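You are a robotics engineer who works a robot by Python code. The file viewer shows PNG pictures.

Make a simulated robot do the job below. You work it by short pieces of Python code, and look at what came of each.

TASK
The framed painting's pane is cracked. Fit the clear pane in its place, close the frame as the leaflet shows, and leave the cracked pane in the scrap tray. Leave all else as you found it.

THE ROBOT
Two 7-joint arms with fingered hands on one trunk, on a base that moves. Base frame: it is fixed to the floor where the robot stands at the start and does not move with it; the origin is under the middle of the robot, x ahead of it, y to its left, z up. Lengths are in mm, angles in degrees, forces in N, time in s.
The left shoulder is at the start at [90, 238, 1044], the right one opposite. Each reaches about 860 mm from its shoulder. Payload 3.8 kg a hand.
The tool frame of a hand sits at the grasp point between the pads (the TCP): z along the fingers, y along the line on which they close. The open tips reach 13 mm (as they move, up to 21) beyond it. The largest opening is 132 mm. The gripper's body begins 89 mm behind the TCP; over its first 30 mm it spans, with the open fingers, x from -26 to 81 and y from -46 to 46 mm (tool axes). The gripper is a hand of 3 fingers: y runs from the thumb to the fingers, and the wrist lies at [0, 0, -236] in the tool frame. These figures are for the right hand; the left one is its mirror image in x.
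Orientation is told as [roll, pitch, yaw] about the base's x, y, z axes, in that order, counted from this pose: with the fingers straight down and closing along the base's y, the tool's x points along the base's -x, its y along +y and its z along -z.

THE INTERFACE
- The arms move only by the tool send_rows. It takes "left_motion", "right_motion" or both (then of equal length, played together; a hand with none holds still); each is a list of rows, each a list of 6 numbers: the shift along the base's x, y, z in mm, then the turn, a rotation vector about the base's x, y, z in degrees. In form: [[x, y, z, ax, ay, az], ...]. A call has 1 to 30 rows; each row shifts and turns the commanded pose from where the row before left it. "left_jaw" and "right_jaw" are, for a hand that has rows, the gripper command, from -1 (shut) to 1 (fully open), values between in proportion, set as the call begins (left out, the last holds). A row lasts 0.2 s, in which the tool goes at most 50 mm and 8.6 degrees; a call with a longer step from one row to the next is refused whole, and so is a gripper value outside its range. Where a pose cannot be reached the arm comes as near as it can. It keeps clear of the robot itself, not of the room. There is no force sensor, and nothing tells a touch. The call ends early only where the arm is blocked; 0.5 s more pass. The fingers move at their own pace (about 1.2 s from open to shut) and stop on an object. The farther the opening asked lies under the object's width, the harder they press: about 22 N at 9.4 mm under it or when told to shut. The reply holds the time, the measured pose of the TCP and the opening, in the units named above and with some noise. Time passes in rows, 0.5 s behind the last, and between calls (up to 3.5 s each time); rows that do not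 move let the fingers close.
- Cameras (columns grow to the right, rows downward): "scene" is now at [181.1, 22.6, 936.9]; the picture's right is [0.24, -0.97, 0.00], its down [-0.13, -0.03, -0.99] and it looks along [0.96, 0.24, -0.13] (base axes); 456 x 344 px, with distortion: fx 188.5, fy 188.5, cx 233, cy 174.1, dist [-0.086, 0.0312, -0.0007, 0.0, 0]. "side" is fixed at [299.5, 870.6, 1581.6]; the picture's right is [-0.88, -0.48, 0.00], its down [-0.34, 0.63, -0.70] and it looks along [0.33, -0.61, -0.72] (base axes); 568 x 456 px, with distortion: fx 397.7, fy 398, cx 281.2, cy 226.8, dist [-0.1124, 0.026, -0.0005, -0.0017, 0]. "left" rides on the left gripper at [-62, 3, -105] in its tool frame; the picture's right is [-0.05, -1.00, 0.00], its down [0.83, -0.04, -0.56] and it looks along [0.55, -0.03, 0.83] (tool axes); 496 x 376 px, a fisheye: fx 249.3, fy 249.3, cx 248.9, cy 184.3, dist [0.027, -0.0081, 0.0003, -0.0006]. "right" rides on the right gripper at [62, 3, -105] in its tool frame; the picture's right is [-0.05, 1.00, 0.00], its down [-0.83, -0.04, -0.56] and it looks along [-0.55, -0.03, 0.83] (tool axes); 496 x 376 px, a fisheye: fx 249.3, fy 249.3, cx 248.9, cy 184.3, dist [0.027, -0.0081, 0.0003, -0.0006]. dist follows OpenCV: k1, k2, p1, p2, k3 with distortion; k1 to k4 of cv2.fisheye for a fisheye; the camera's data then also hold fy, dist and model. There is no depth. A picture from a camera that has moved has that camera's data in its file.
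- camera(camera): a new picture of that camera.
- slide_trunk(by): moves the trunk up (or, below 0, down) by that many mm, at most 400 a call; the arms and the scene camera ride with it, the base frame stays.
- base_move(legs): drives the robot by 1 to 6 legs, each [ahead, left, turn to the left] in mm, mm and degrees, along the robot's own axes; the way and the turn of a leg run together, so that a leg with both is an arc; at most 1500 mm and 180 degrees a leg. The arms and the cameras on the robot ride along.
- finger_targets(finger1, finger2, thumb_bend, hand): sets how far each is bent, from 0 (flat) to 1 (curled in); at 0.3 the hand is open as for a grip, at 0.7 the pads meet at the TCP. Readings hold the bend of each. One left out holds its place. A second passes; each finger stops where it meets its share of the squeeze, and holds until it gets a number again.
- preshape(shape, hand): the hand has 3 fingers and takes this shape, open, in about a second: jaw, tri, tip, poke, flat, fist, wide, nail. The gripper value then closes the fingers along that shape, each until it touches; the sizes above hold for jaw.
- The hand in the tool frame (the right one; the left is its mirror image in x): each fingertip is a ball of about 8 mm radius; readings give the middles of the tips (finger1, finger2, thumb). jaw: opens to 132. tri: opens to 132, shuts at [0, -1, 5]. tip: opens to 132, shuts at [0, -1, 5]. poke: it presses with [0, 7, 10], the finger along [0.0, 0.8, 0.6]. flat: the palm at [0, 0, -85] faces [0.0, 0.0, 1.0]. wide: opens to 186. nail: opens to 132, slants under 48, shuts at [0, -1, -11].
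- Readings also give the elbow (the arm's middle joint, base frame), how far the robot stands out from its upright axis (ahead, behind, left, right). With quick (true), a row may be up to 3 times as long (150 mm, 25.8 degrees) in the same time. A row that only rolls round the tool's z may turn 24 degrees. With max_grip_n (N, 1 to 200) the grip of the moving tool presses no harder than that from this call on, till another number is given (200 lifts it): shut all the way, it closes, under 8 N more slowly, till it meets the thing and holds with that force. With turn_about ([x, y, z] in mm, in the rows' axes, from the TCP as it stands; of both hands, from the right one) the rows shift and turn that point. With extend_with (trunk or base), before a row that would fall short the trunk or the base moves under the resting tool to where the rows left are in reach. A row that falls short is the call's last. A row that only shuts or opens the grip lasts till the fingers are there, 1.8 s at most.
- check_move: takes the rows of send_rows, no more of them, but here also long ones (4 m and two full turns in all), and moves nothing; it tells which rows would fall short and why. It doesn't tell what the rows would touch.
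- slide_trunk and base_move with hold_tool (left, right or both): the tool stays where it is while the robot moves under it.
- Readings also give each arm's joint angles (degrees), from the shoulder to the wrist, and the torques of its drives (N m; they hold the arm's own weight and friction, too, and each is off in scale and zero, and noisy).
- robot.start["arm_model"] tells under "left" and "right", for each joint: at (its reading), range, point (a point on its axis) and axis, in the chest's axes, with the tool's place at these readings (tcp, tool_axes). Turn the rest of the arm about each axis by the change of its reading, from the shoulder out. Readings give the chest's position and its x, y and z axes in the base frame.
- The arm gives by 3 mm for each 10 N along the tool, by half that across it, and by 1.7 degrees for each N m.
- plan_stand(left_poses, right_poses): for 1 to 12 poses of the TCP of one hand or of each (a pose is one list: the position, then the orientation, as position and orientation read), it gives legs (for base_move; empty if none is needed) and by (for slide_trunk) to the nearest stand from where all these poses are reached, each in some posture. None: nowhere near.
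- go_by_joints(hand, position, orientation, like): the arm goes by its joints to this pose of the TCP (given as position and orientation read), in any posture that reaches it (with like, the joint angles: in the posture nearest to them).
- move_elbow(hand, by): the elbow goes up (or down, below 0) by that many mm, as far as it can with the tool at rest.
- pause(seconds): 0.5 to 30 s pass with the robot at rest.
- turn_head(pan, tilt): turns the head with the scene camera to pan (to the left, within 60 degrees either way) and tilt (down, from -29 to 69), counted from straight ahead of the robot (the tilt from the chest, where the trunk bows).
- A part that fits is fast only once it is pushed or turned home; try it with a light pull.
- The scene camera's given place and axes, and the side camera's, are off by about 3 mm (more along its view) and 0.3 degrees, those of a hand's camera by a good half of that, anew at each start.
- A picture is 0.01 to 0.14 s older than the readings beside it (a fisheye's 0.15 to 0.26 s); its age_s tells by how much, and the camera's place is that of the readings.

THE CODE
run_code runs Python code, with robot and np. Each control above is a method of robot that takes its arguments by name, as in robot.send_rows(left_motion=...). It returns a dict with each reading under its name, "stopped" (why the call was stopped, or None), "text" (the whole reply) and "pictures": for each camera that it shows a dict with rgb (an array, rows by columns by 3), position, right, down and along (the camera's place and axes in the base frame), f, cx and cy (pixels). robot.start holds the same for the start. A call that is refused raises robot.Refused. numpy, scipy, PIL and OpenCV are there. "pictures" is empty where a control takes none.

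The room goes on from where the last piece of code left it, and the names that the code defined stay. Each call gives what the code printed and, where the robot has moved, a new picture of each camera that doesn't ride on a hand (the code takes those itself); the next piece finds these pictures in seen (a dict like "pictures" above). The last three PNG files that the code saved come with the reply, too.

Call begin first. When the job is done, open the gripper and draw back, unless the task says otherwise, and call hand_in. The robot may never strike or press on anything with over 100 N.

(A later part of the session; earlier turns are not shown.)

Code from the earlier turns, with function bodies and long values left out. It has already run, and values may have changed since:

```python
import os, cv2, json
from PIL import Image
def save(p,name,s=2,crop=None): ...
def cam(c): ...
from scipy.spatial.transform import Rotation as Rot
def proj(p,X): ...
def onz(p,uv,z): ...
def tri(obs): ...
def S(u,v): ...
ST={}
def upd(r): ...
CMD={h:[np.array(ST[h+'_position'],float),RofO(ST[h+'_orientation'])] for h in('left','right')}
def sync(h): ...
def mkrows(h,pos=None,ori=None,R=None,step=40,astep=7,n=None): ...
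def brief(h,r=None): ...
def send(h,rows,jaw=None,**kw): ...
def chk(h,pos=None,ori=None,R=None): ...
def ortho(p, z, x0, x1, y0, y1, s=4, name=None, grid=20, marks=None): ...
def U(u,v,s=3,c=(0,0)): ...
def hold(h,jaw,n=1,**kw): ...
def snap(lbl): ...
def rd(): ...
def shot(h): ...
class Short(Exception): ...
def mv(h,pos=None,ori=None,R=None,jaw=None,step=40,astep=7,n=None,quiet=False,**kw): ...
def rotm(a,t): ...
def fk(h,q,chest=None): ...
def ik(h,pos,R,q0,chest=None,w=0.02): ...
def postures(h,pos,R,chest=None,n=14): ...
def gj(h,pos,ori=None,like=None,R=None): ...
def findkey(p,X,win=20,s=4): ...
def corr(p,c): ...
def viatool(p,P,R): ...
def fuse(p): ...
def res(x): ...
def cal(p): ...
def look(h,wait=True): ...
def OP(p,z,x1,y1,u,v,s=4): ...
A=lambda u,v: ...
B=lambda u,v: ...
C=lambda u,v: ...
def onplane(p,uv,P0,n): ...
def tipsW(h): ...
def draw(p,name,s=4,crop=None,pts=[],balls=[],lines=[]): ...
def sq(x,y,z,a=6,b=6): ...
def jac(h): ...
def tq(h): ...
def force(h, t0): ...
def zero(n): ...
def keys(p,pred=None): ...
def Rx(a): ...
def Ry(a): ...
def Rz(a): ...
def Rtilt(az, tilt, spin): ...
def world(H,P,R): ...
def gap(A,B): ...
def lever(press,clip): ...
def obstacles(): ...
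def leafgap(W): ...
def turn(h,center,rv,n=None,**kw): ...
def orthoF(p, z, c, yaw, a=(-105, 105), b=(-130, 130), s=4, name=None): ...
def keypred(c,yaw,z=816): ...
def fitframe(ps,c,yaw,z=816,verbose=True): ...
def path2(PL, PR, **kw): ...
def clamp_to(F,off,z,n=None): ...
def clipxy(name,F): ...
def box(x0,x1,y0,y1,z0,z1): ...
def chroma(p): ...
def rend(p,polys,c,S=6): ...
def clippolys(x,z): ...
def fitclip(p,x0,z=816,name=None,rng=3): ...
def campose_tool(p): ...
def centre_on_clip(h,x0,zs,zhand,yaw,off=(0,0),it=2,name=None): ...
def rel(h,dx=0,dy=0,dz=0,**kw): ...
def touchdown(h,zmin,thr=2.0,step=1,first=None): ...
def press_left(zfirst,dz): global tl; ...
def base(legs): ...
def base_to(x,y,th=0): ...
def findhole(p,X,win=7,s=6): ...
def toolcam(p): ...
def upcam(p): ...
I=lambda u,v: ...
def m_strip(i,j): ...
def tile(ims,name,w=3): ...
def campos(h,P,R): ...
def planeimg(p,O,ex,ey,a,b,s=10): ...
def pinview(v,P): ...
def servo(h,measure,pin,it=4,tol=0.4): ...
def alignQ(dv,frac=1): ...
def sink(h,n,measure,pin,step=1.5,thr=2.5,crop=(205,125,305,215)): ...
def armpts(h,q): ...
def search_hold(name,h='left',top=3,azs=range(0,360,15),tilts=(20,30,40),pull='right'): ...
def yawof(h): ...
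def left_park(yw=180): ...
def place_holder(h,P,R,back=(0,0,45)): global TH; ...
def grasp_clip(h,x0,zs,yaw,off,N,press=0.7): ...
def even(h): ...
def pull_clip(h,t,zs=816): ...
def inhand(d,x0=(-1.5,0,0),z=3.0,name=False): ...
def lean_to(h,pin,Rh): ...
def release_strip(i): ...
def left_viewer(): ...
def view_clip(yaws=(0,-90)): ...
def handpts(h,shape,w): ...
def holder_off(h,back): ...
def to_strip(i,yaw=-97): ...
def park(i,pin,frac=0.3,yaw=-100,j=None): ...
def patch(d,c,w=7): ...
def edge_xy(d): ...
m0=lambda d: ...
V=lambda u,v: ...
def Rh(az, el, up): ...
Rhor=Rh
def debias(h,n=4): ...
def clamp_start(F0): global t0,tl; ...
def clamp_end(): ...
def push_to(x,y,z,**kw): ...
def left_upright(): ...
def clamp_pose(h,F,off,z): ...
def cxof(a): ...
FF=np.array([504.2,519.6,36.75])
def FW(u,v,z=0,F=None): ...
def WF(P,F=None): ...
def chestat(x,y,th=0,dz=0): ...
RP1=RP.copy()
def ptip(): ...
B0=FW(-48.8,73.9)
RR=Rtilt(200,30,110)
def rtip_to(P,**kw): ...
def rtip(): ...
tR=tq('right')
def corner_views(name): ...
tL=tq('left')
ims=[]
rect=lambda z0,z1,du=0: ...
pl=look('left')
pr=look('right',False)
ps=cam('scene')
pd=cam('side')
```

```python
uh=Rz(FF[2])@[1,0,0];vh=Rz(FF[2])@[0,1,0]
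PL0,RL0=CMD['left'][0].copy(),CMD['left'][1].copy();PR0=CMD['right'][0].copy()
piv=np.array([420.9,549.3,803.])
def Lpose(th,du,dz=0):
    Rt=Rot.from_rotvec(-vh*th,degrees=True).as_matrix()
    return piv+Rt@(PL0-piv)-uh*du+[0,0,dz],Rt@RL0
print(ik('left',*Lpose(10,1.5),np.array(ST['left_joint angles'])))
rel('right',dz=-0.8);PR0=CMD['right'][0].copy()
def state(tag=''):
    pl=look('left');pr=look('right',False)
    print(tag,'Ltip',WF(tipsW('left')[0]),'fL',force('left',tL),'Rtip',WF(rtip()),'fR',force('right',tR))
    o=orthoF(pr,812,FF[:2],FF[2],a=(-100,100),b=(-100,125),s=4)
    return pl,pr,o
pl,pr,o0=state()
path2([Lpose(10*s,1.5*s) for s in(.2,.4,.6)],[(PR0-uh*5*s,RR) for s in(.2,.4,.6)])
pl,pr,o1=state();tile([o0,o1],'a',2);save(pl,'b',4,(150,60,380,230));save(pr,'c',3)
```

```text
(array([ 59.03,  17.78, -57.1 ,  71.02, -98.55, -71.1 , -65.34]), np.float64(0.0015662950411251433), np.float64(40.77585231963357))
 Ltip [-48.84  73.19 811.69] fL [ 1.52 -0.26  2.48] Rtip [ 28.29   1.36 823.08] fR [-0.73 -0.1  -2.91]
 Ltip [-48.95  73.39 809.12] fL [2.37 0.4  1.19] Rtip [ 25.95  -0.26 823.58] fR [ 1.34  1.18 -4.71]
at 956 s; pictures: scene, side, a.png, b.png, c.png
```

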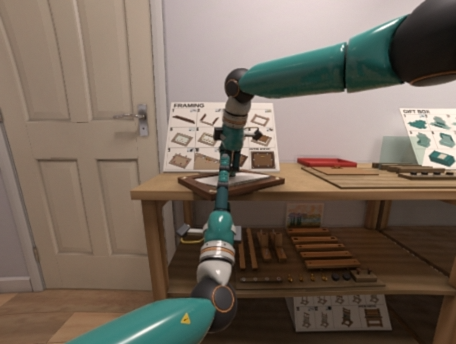

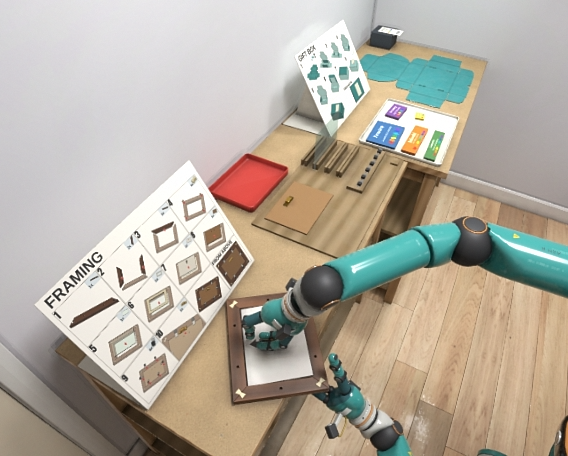

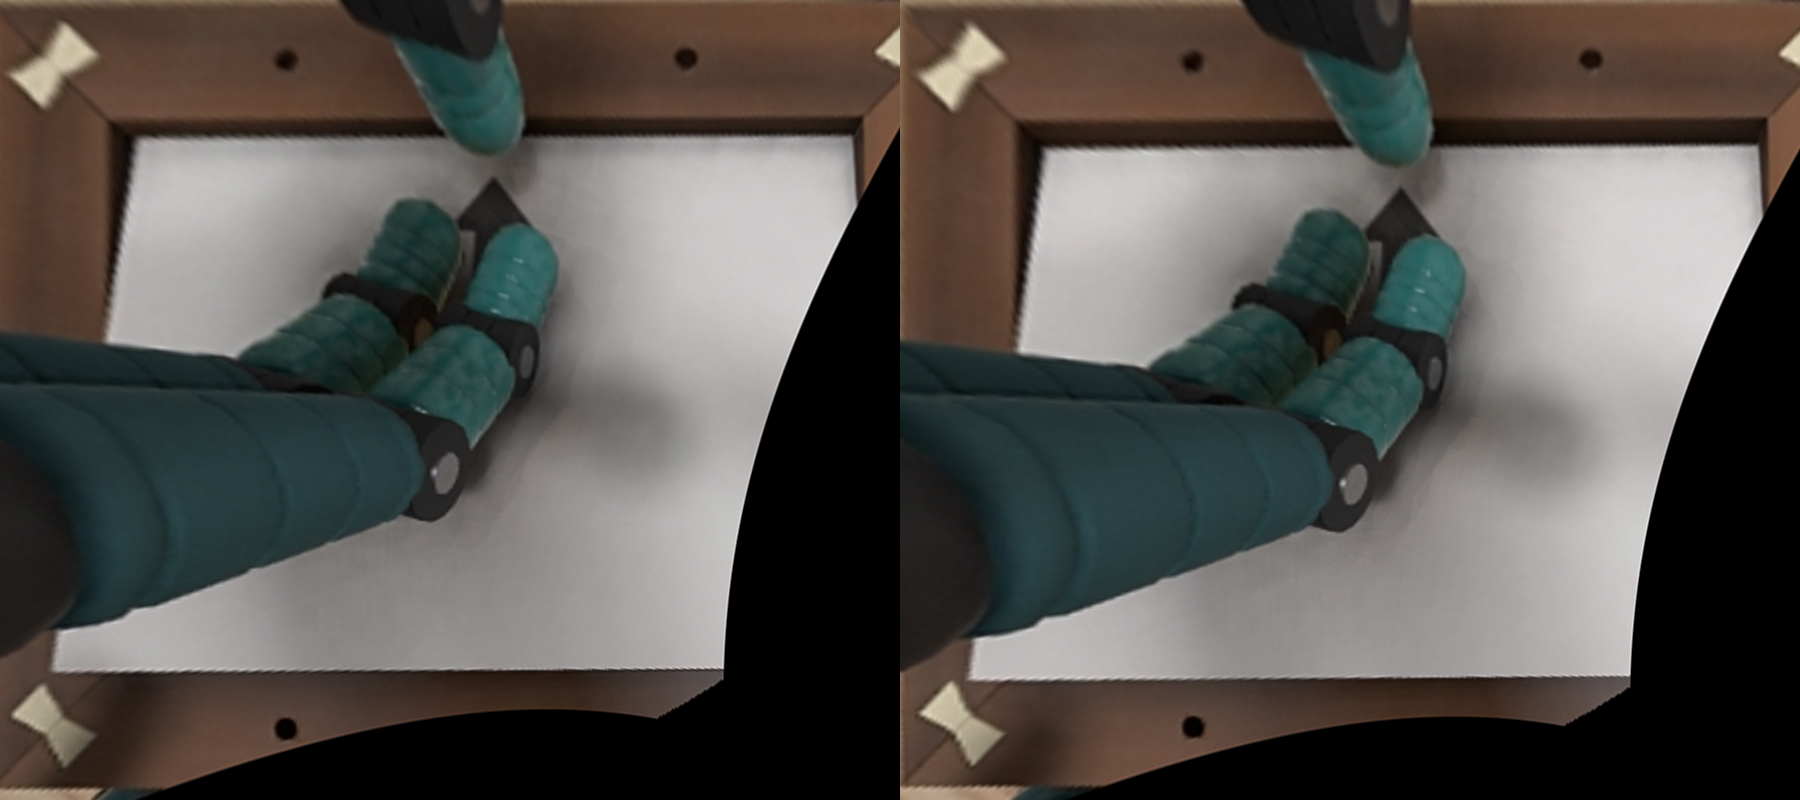

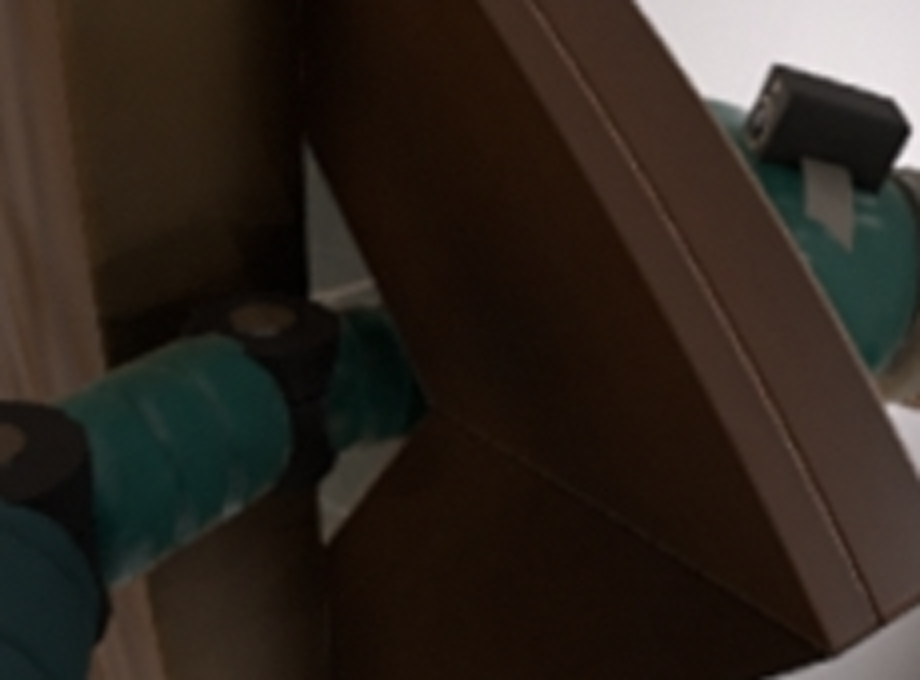

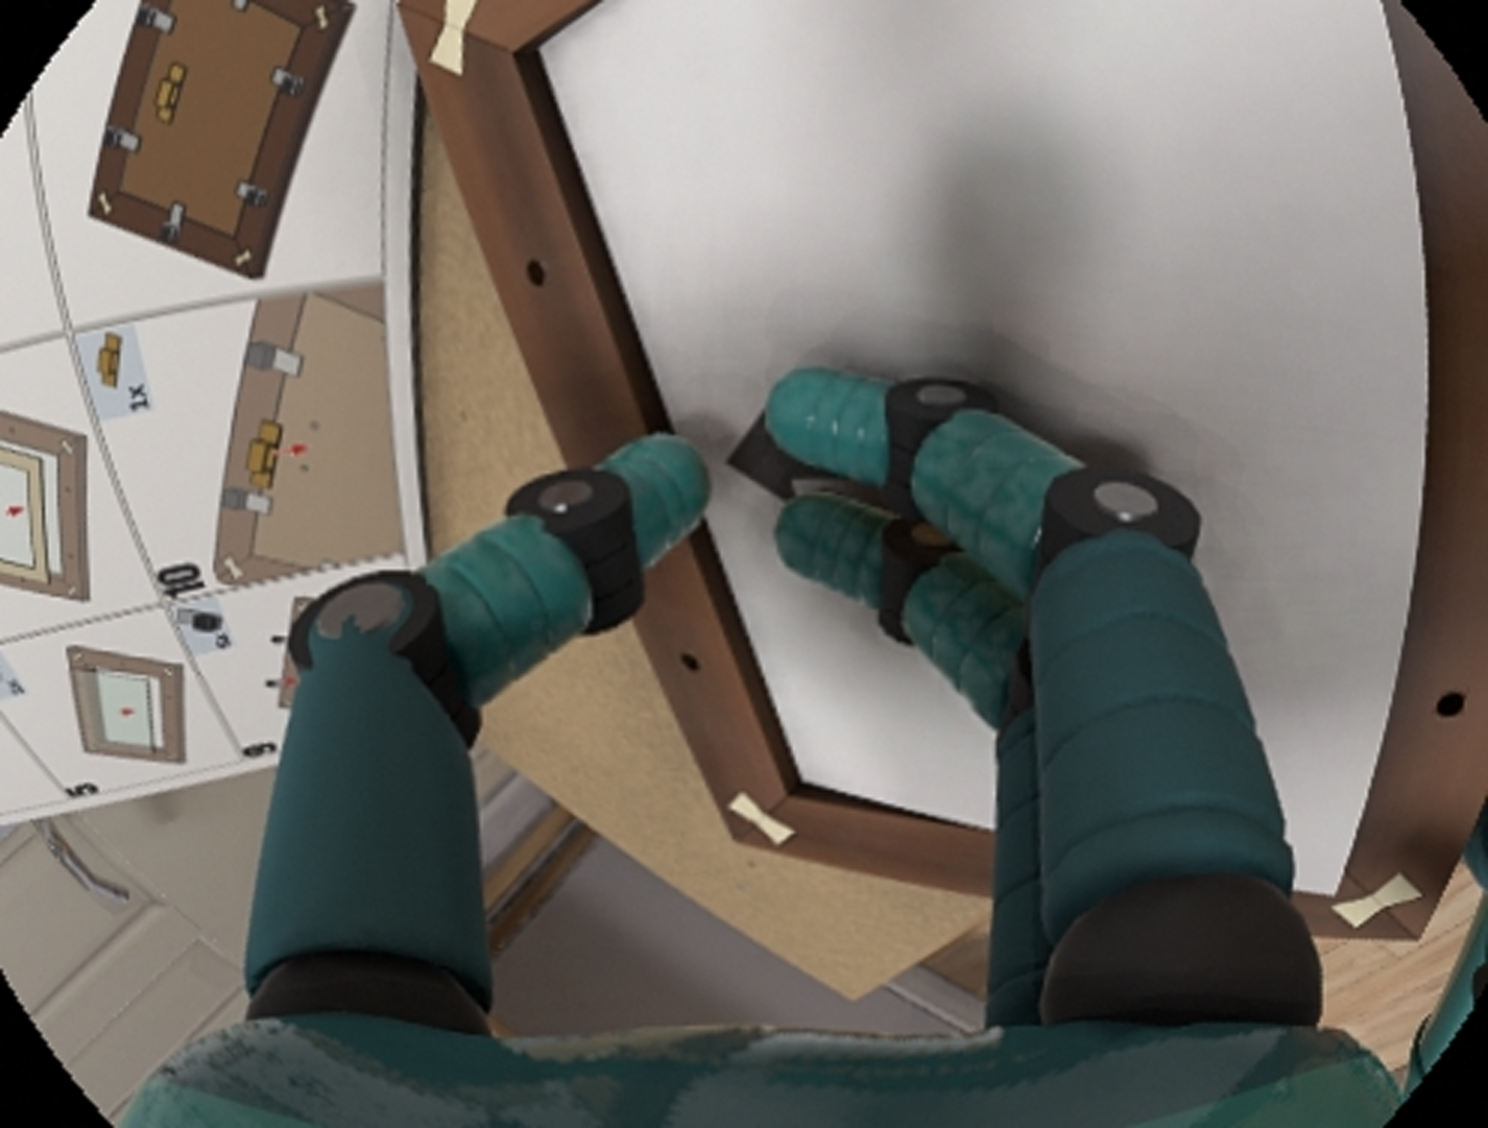

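```python
path2([Lpose(10*s,1.5*s,d) for s,d in((.7,.3),(.8,.6),(.9,.9),(1,1.2))],[(PR0-uh*d,RR) for d in(4,5,6,7)])
pl,pr,o1=state();save(pl,'b',4,(150,60,380,230));save(pr,'c',3)
save(pr,'a',8,(150,0,290,150))
print(ST['left_fingertips'][0],ST['left_bend'])
```

```text
Ltip [-52.79  74.52 810.85] fL [ 3.94 -0.11  3.81] Rtip [ 22.61   1.11 823.88] fR [-0.67 -0.99 -5.25]
[-11.2, -4.7, -1.9] [0.77, 0.35, 0.24]
at 958 s; pictures: scene, side, b.png, c.png, a.png
```

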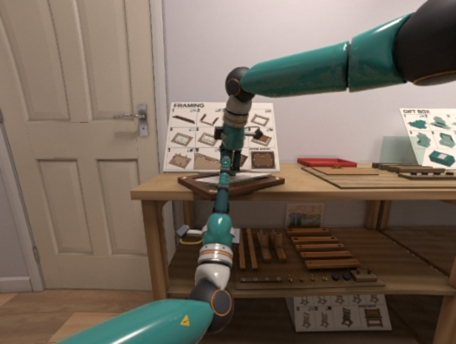

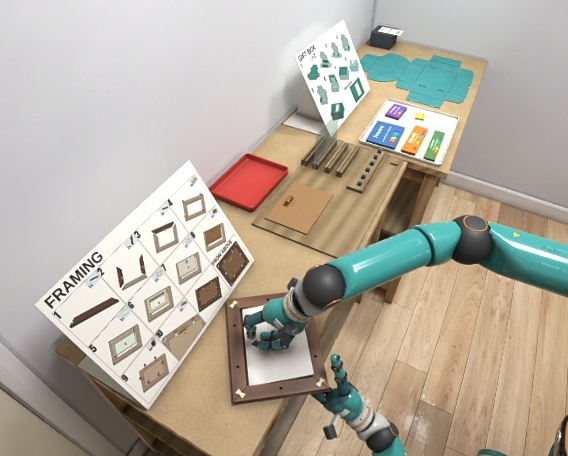

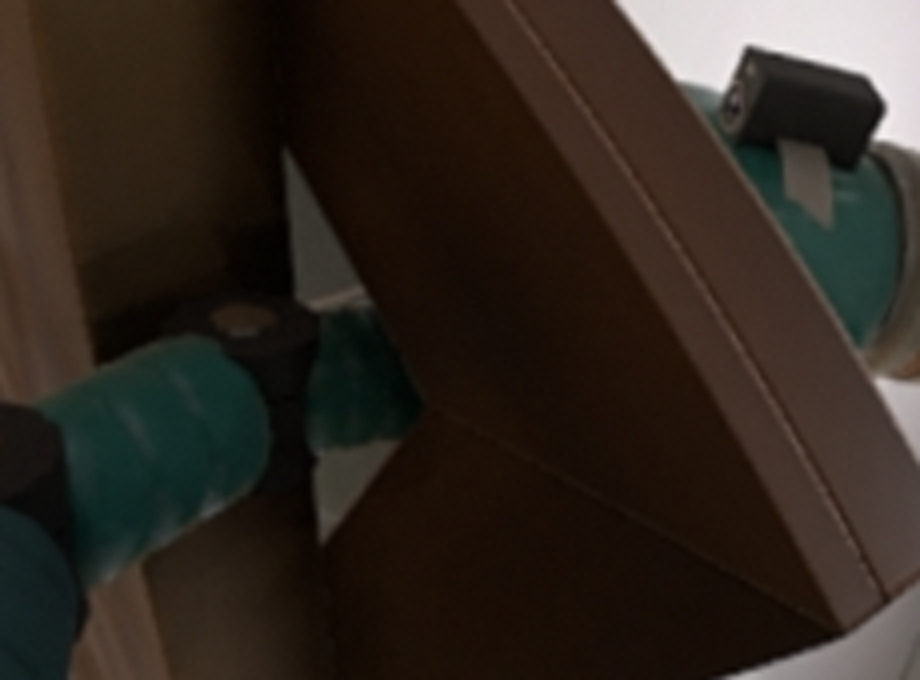

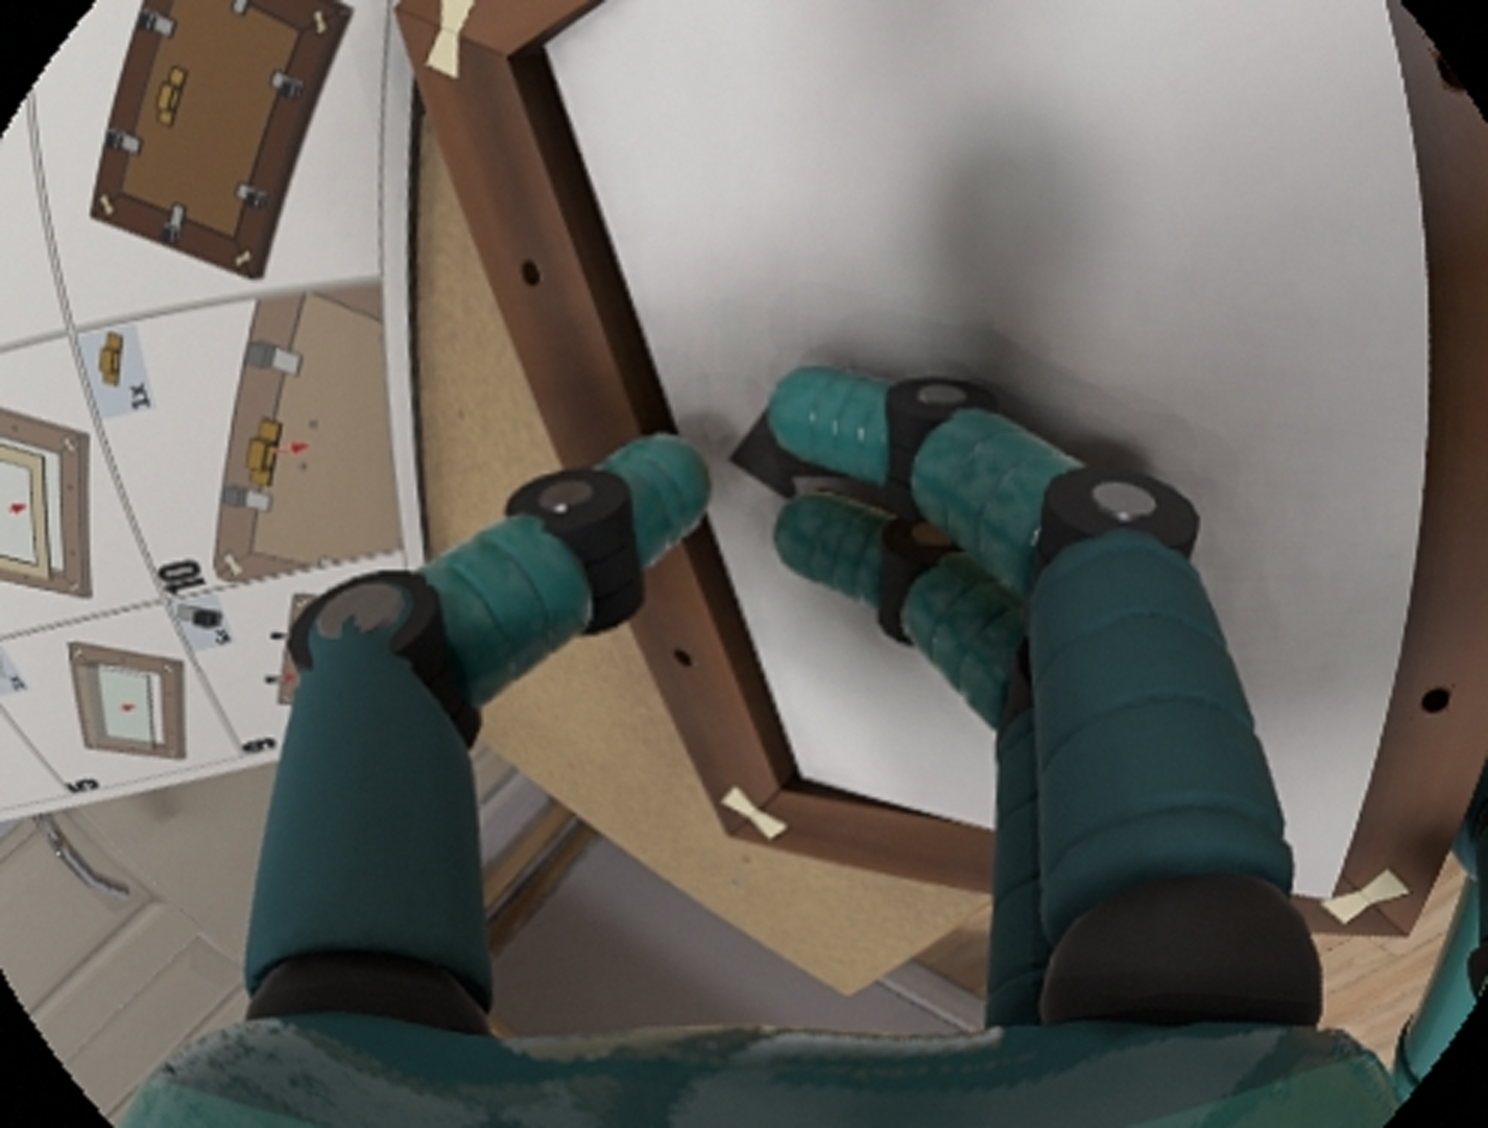

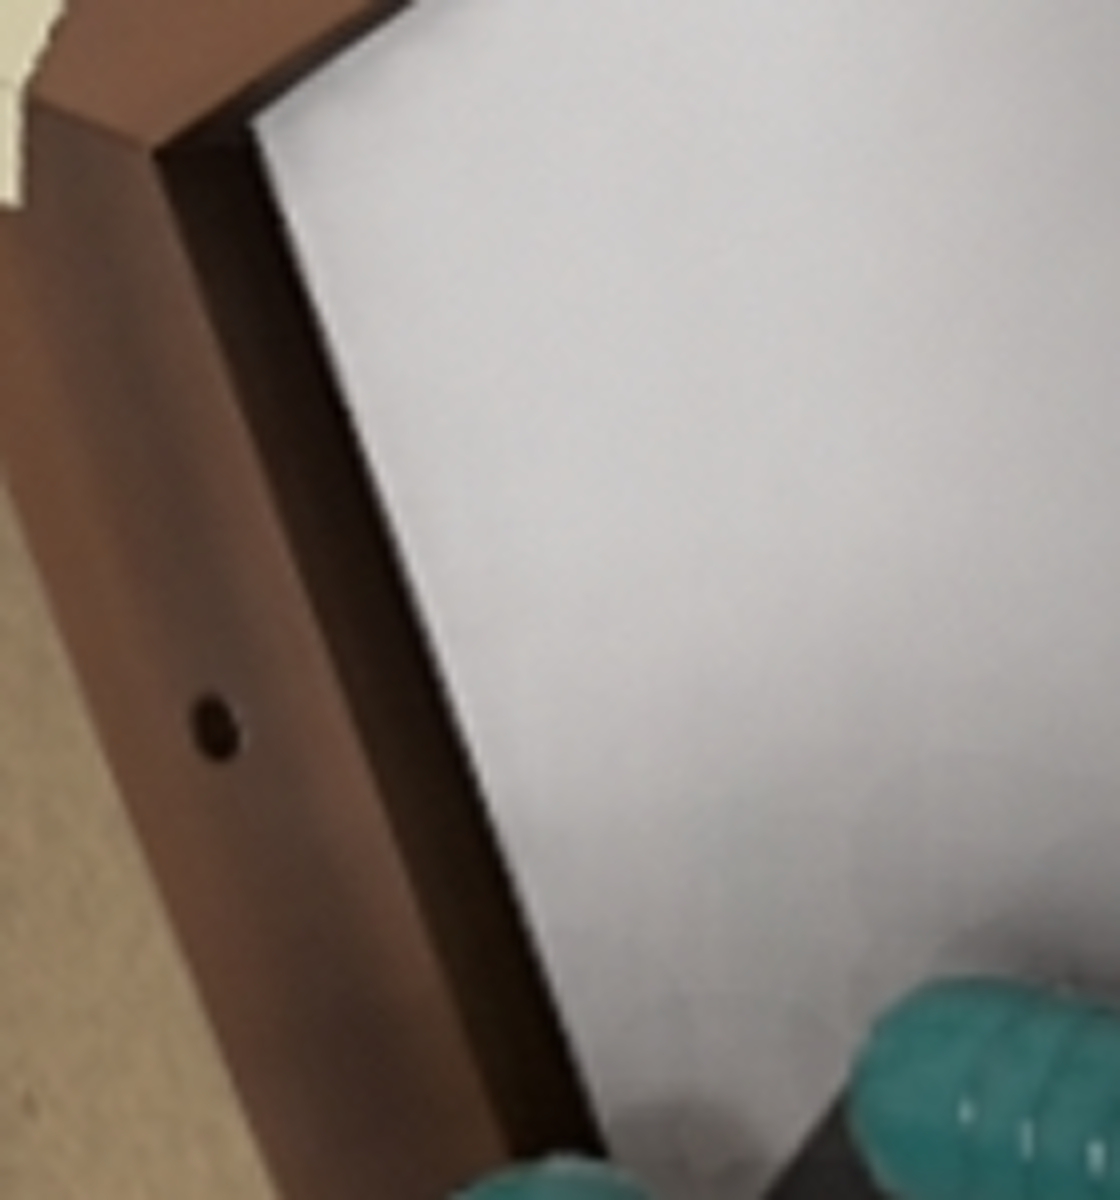

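```python
mv('right',PR0-uh*12+[0,0,1.0],n=5,quiet=True)
pl,pr,o2=state();save(pl,'b',4,(150,60,380,230));tile([o1,o2],'c',2)
def gam(p,g=0.5):
    q=dict(p);q['rgb']=(255*(p['rgb']/255.)**g).astype(np.uint8);return q
save(gam(pr),'a',8,(150,0,290,150))
```

```text
Ltip [-52.66  74.29 807.45] fL [4.5  1.21 1.55] Rtip [ 17.51   0.3  824.08] fR [-1.71 -1.65 -3.34]
at 960 s; pictures: scene, side, b.png, c.png, a.png
```

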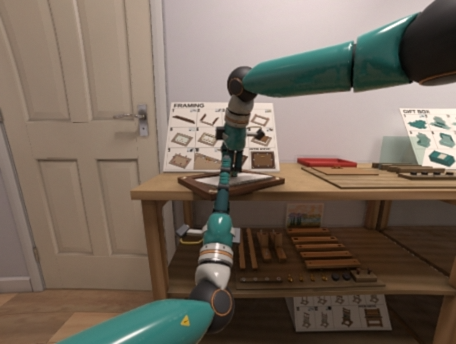

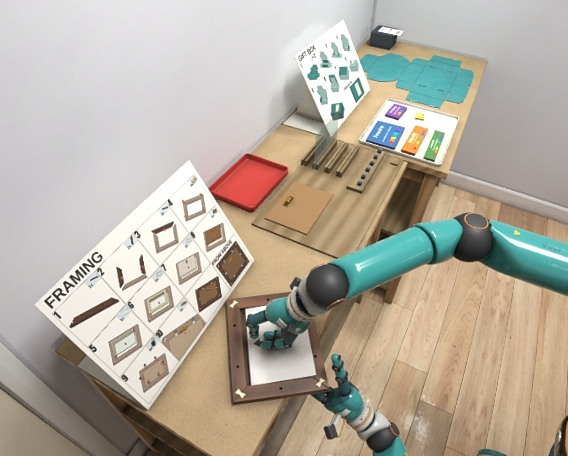

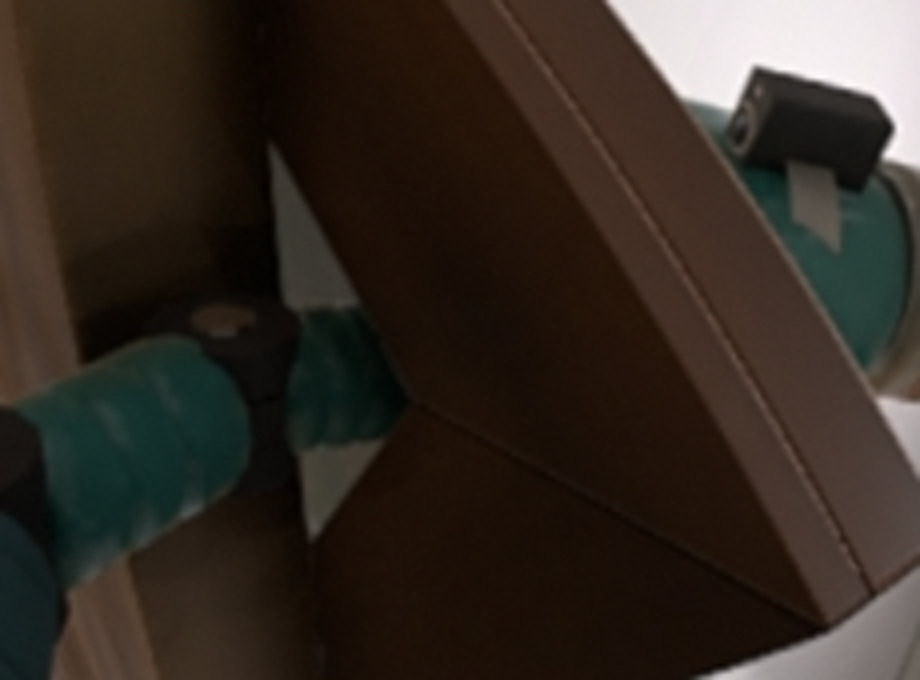

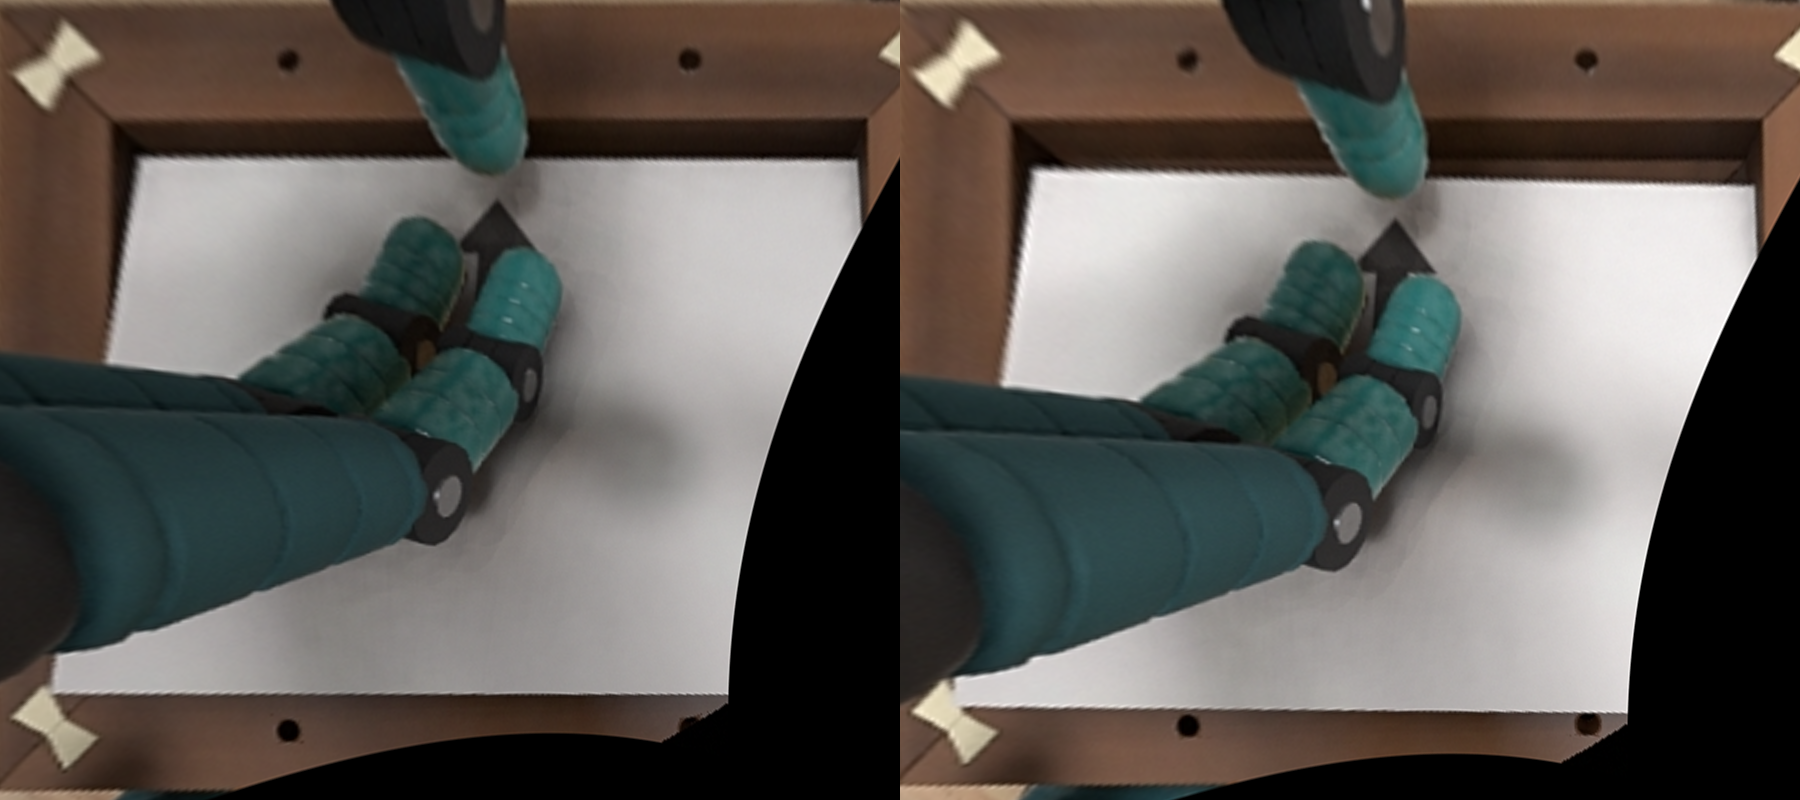

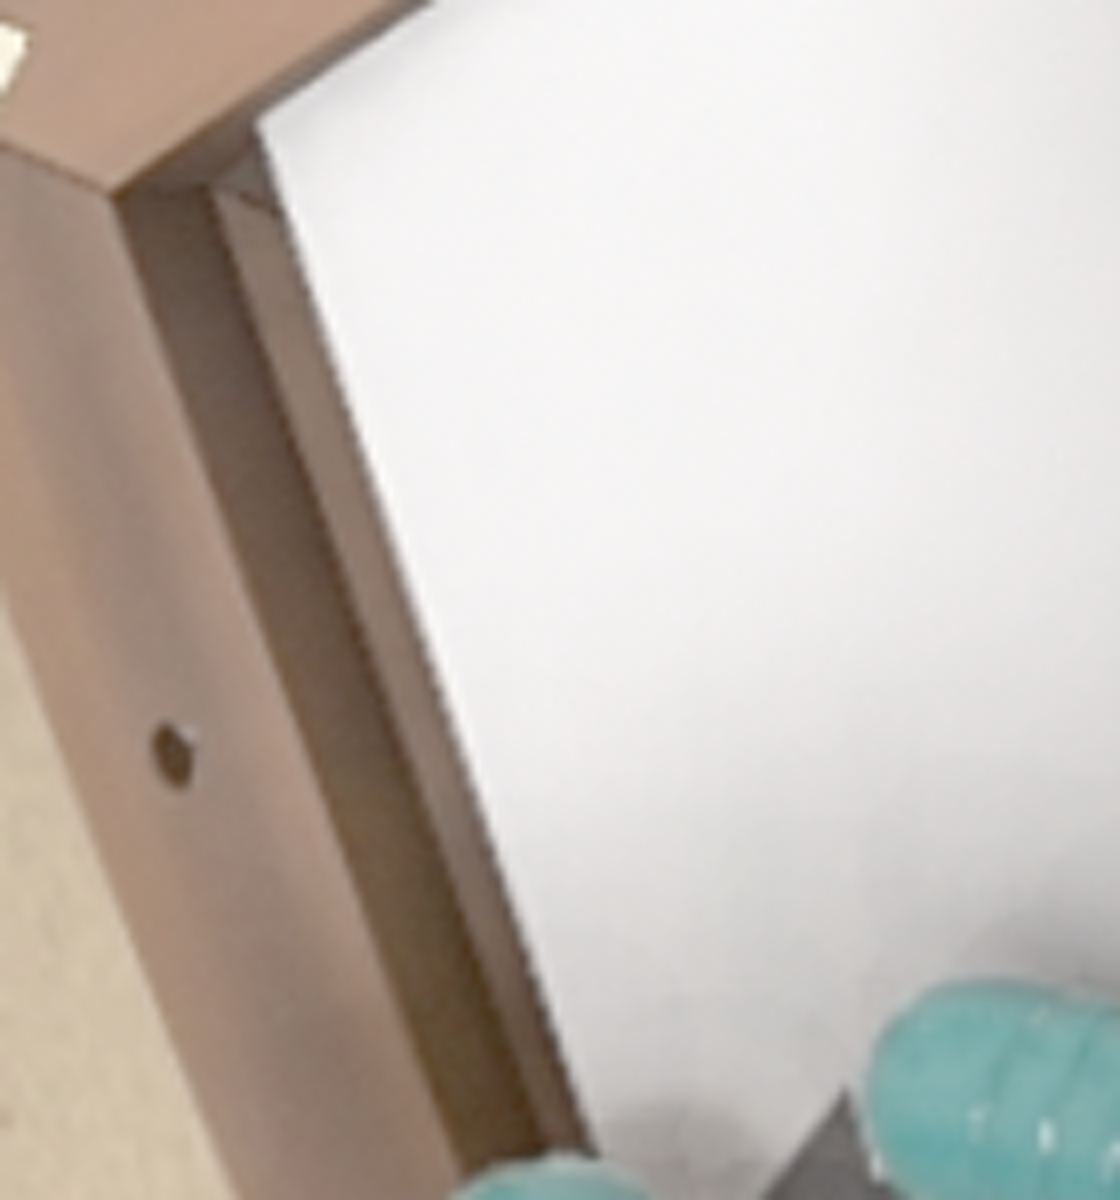

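```python
for th,du,dz in((9,0.8,-2),(7,0.3,-5),(4,0,-9),(0,0,-14),(0,0,-22)):
    P,R=Lpose(th,du,dz);mv('left',P,R=R,n=2,quiet=True);print(WF(tipsW('left')[0]),force('left',tL))
rel('right',dz=10,step=3)
push_to(B0[0]-3,B0[1],770)
pl,pr,o2=state();save(gam(pl,.6),'b',4,(150,60,420,260));save(pr,'a',3)
ps=cam('scene');save(ps,'c',8,(170,150,300,220))
```

```text
[-52.5   74.07 807.8 ] [2.84 0.01 3.13]
[-49.39  74.74 806.39] [ 3.66 -0.11  2.65]
[-48.56  74.63 798.74] [ 4.31 -0.18  0.73]
[-48.59  73.49 797.71] [-0.45 -0.35 -0.19]
[-47.93  73.37 789.31] [-0.92 -0.37 -0.2 ]
 Ltip [-50.53  75.44 768.81] fL [ 1.36 -1.36  0.05] Rtip [ 16.79  -0.66 831.28] fR [ 0.64  0.68 -0.3 ]
at 967 s; pictures: scene, side, b.png, a.png, c.png
```

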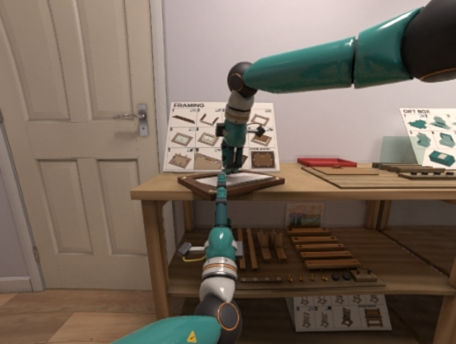

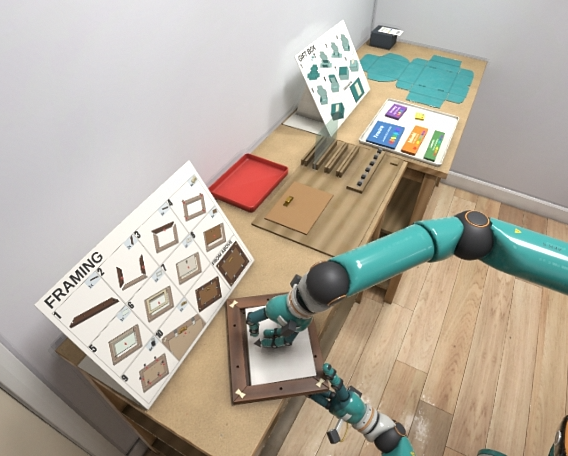

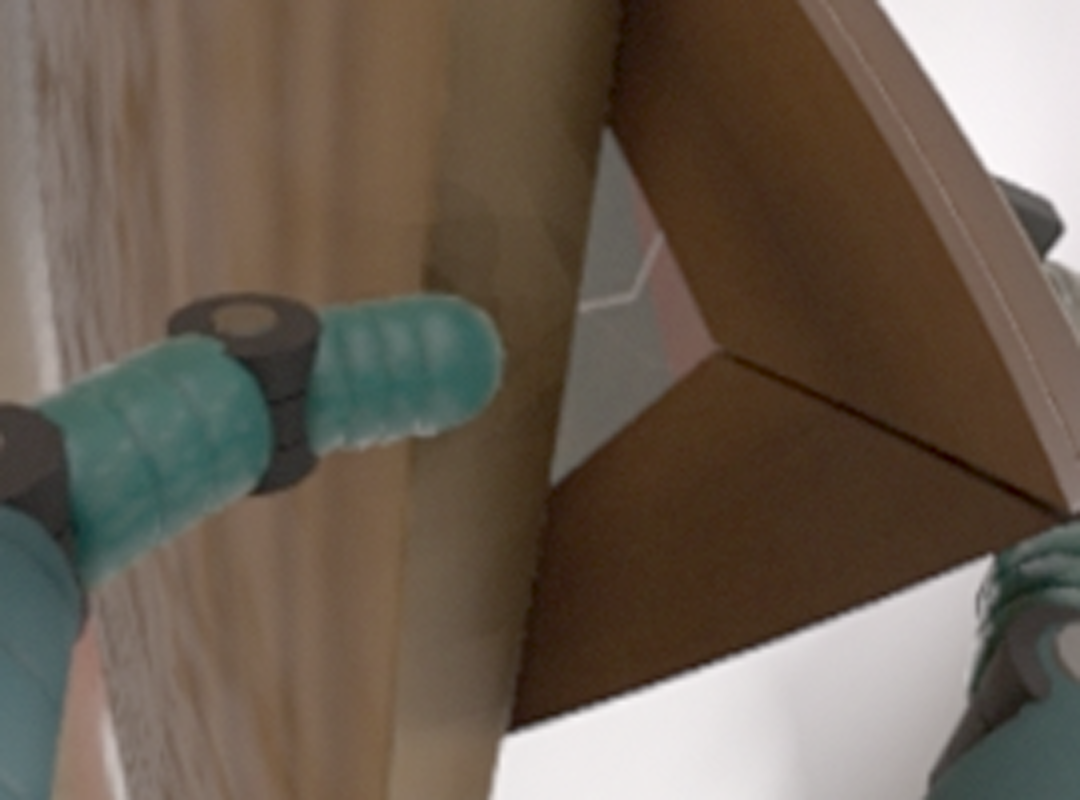

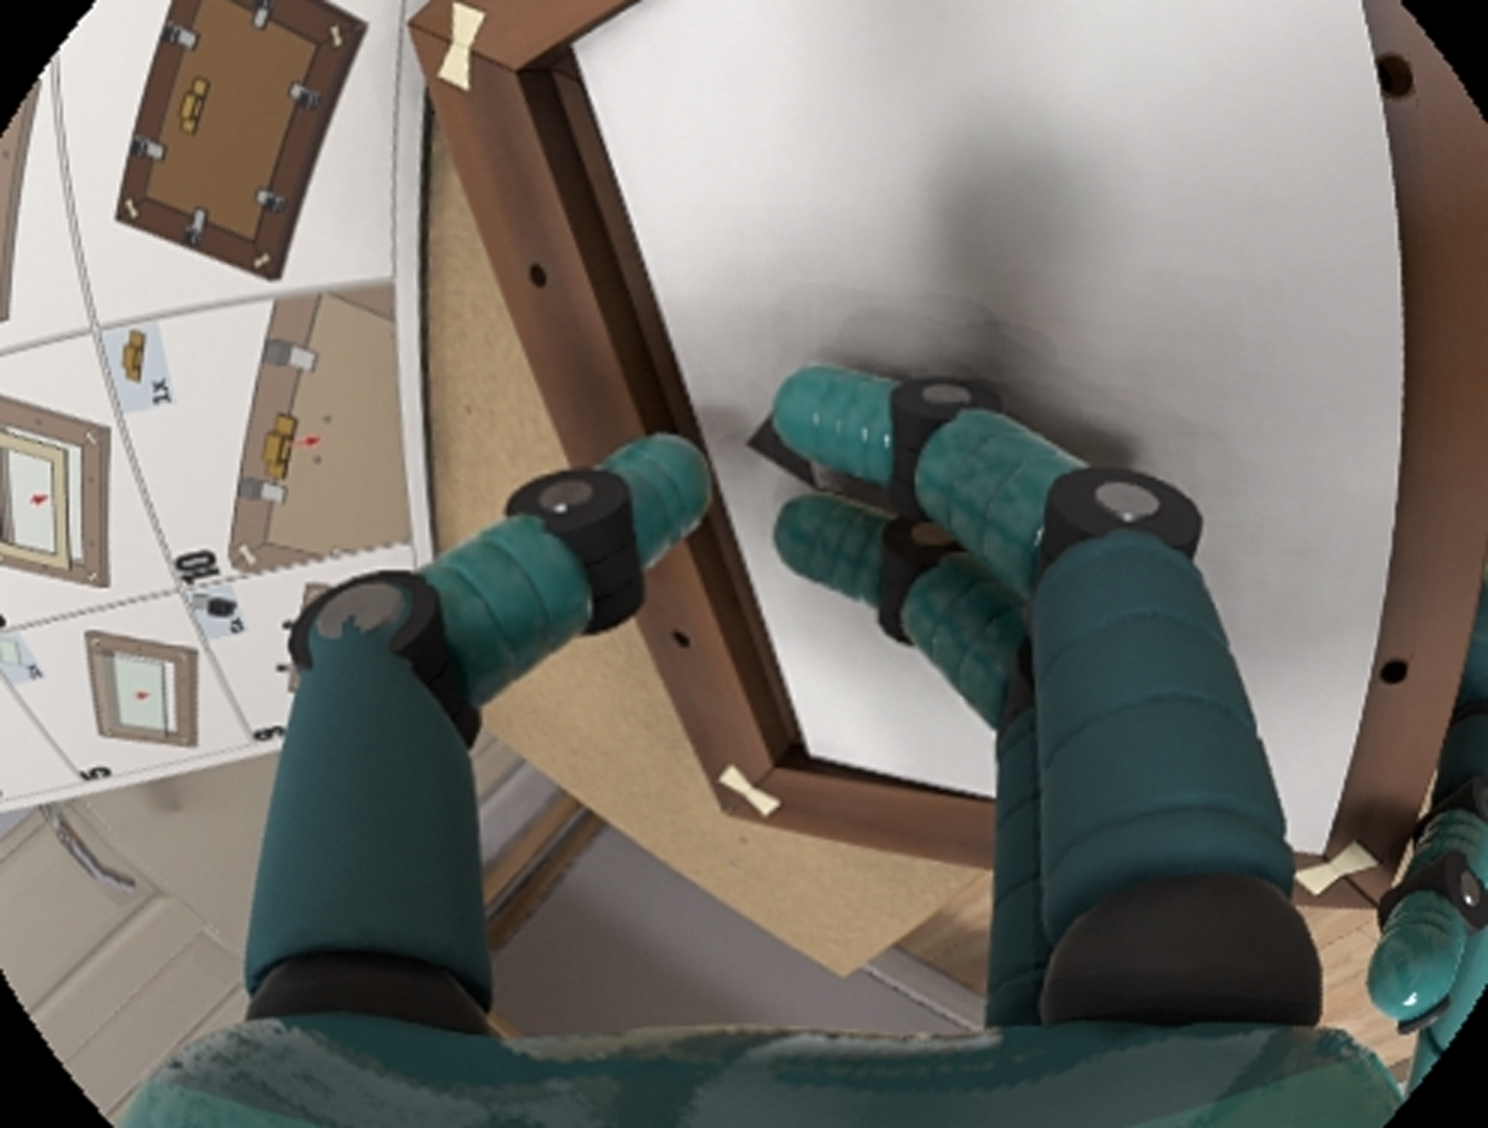

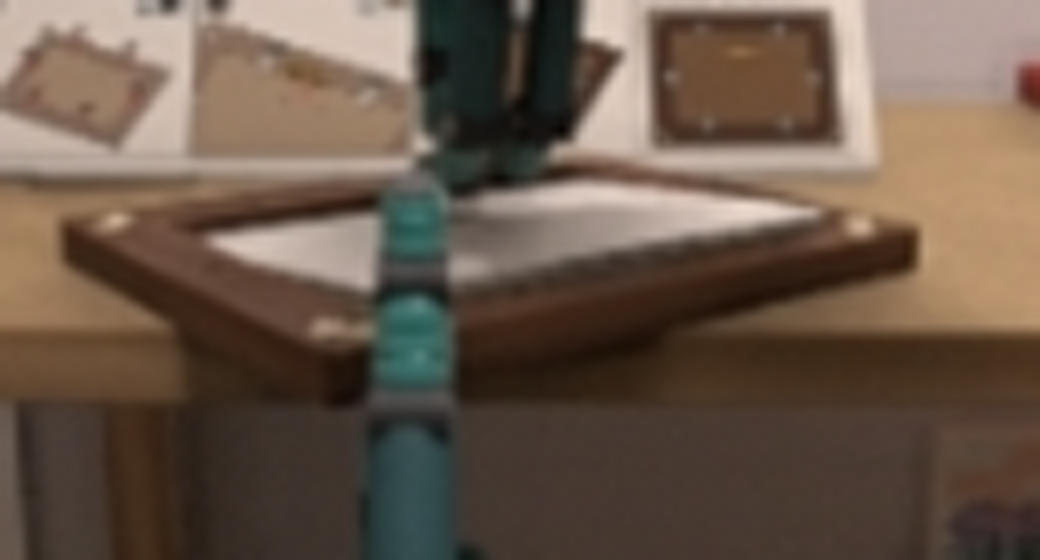

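```python
rel('right',dz=70)
push_to(325,B0[1],765,step=25)
upd(robot.preshape(hand='left',shape='jaw'));hold('left',0.5,1)
RP=RP1.copy()
mv('left',[305,500,800],R=RP,quiet=True)
mv('left',[330,470,860],R=Rhor(0,-5,-1),quiet=True);print(ST['left_joint angles'])
pl=look('left');save(pl,'a',3)
```

```text
[40.0, -6.0, -42.6, 112.2, -62.9, -65.4, -132.0]
at 974 s; pictures: scene, side, a.png
```

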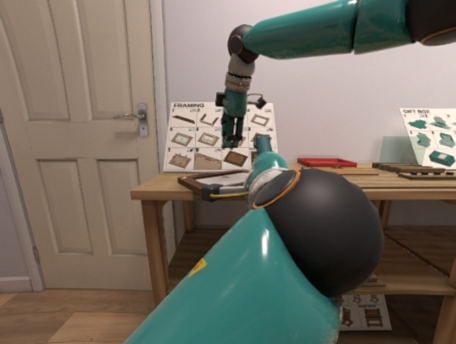

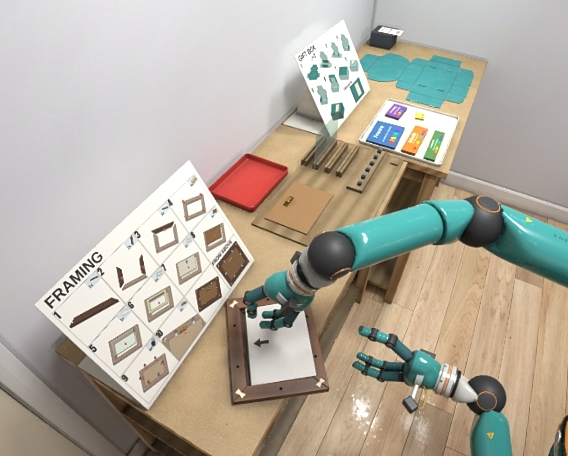

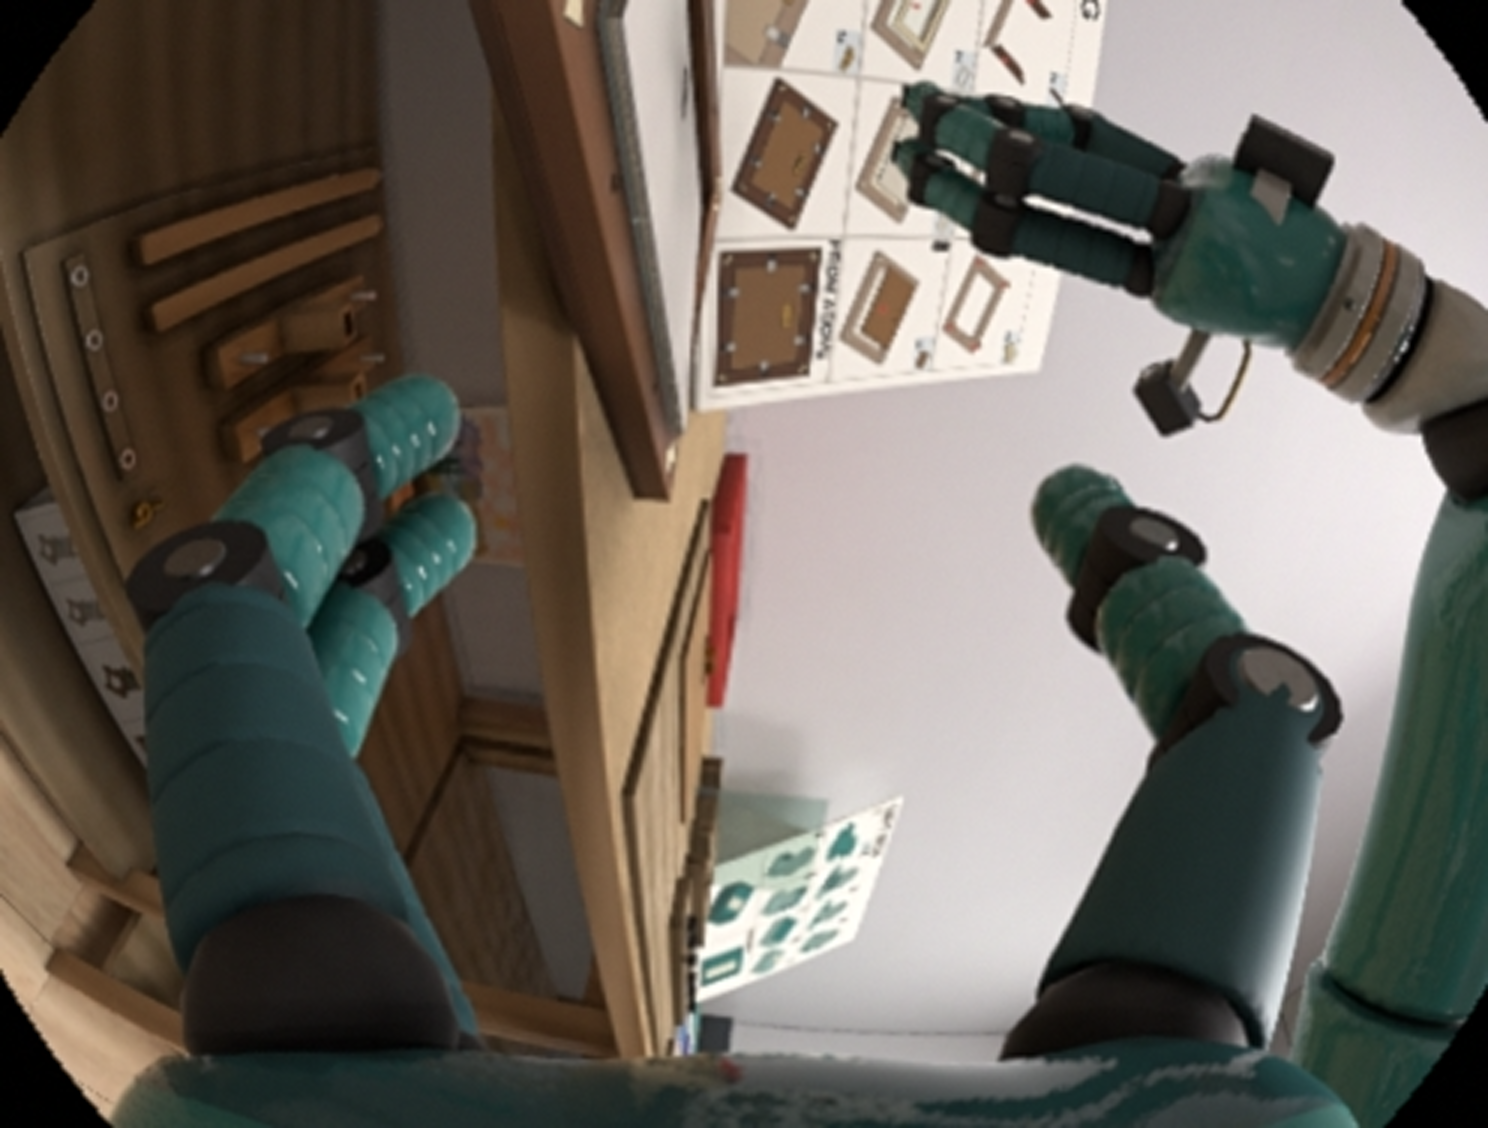

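```python
mv('left',[320,540,850],R=Rhor(20,-2,-1),quiet=True);print(ST['left_joint angles'],tipsW('left'))
pl=look('left');save(pl,'a',2)
uv=proj(pl,np.array([FW(-73,90,818),FW(-77,-90,818)]));print(uv)
q=gam(pl,.6);u0=int(uv[0,0]);v0=int(uv[0,1])
im=q['rgb'][max(0,v0-40):v0+150,u0-40:u0+50];Image.fromarray(cv2.resize(np.rot90(im),None,fx=8,fy=8,interpolation=cv2.INTER_CUBIC)).save('b.png')
```

```text
[37.5, -8.6, -41.4, 107.3, -81.9, -74.8, -121.5] [[319.58 551.53 791.3 ]
 [327.69 529.37 791.12]
 [325.73 541.32 906.15]]
[[211.36 137.3 ]
 [220.92 245.42]]
at 976 s; pictures: scene, side, a.png, b.png
```

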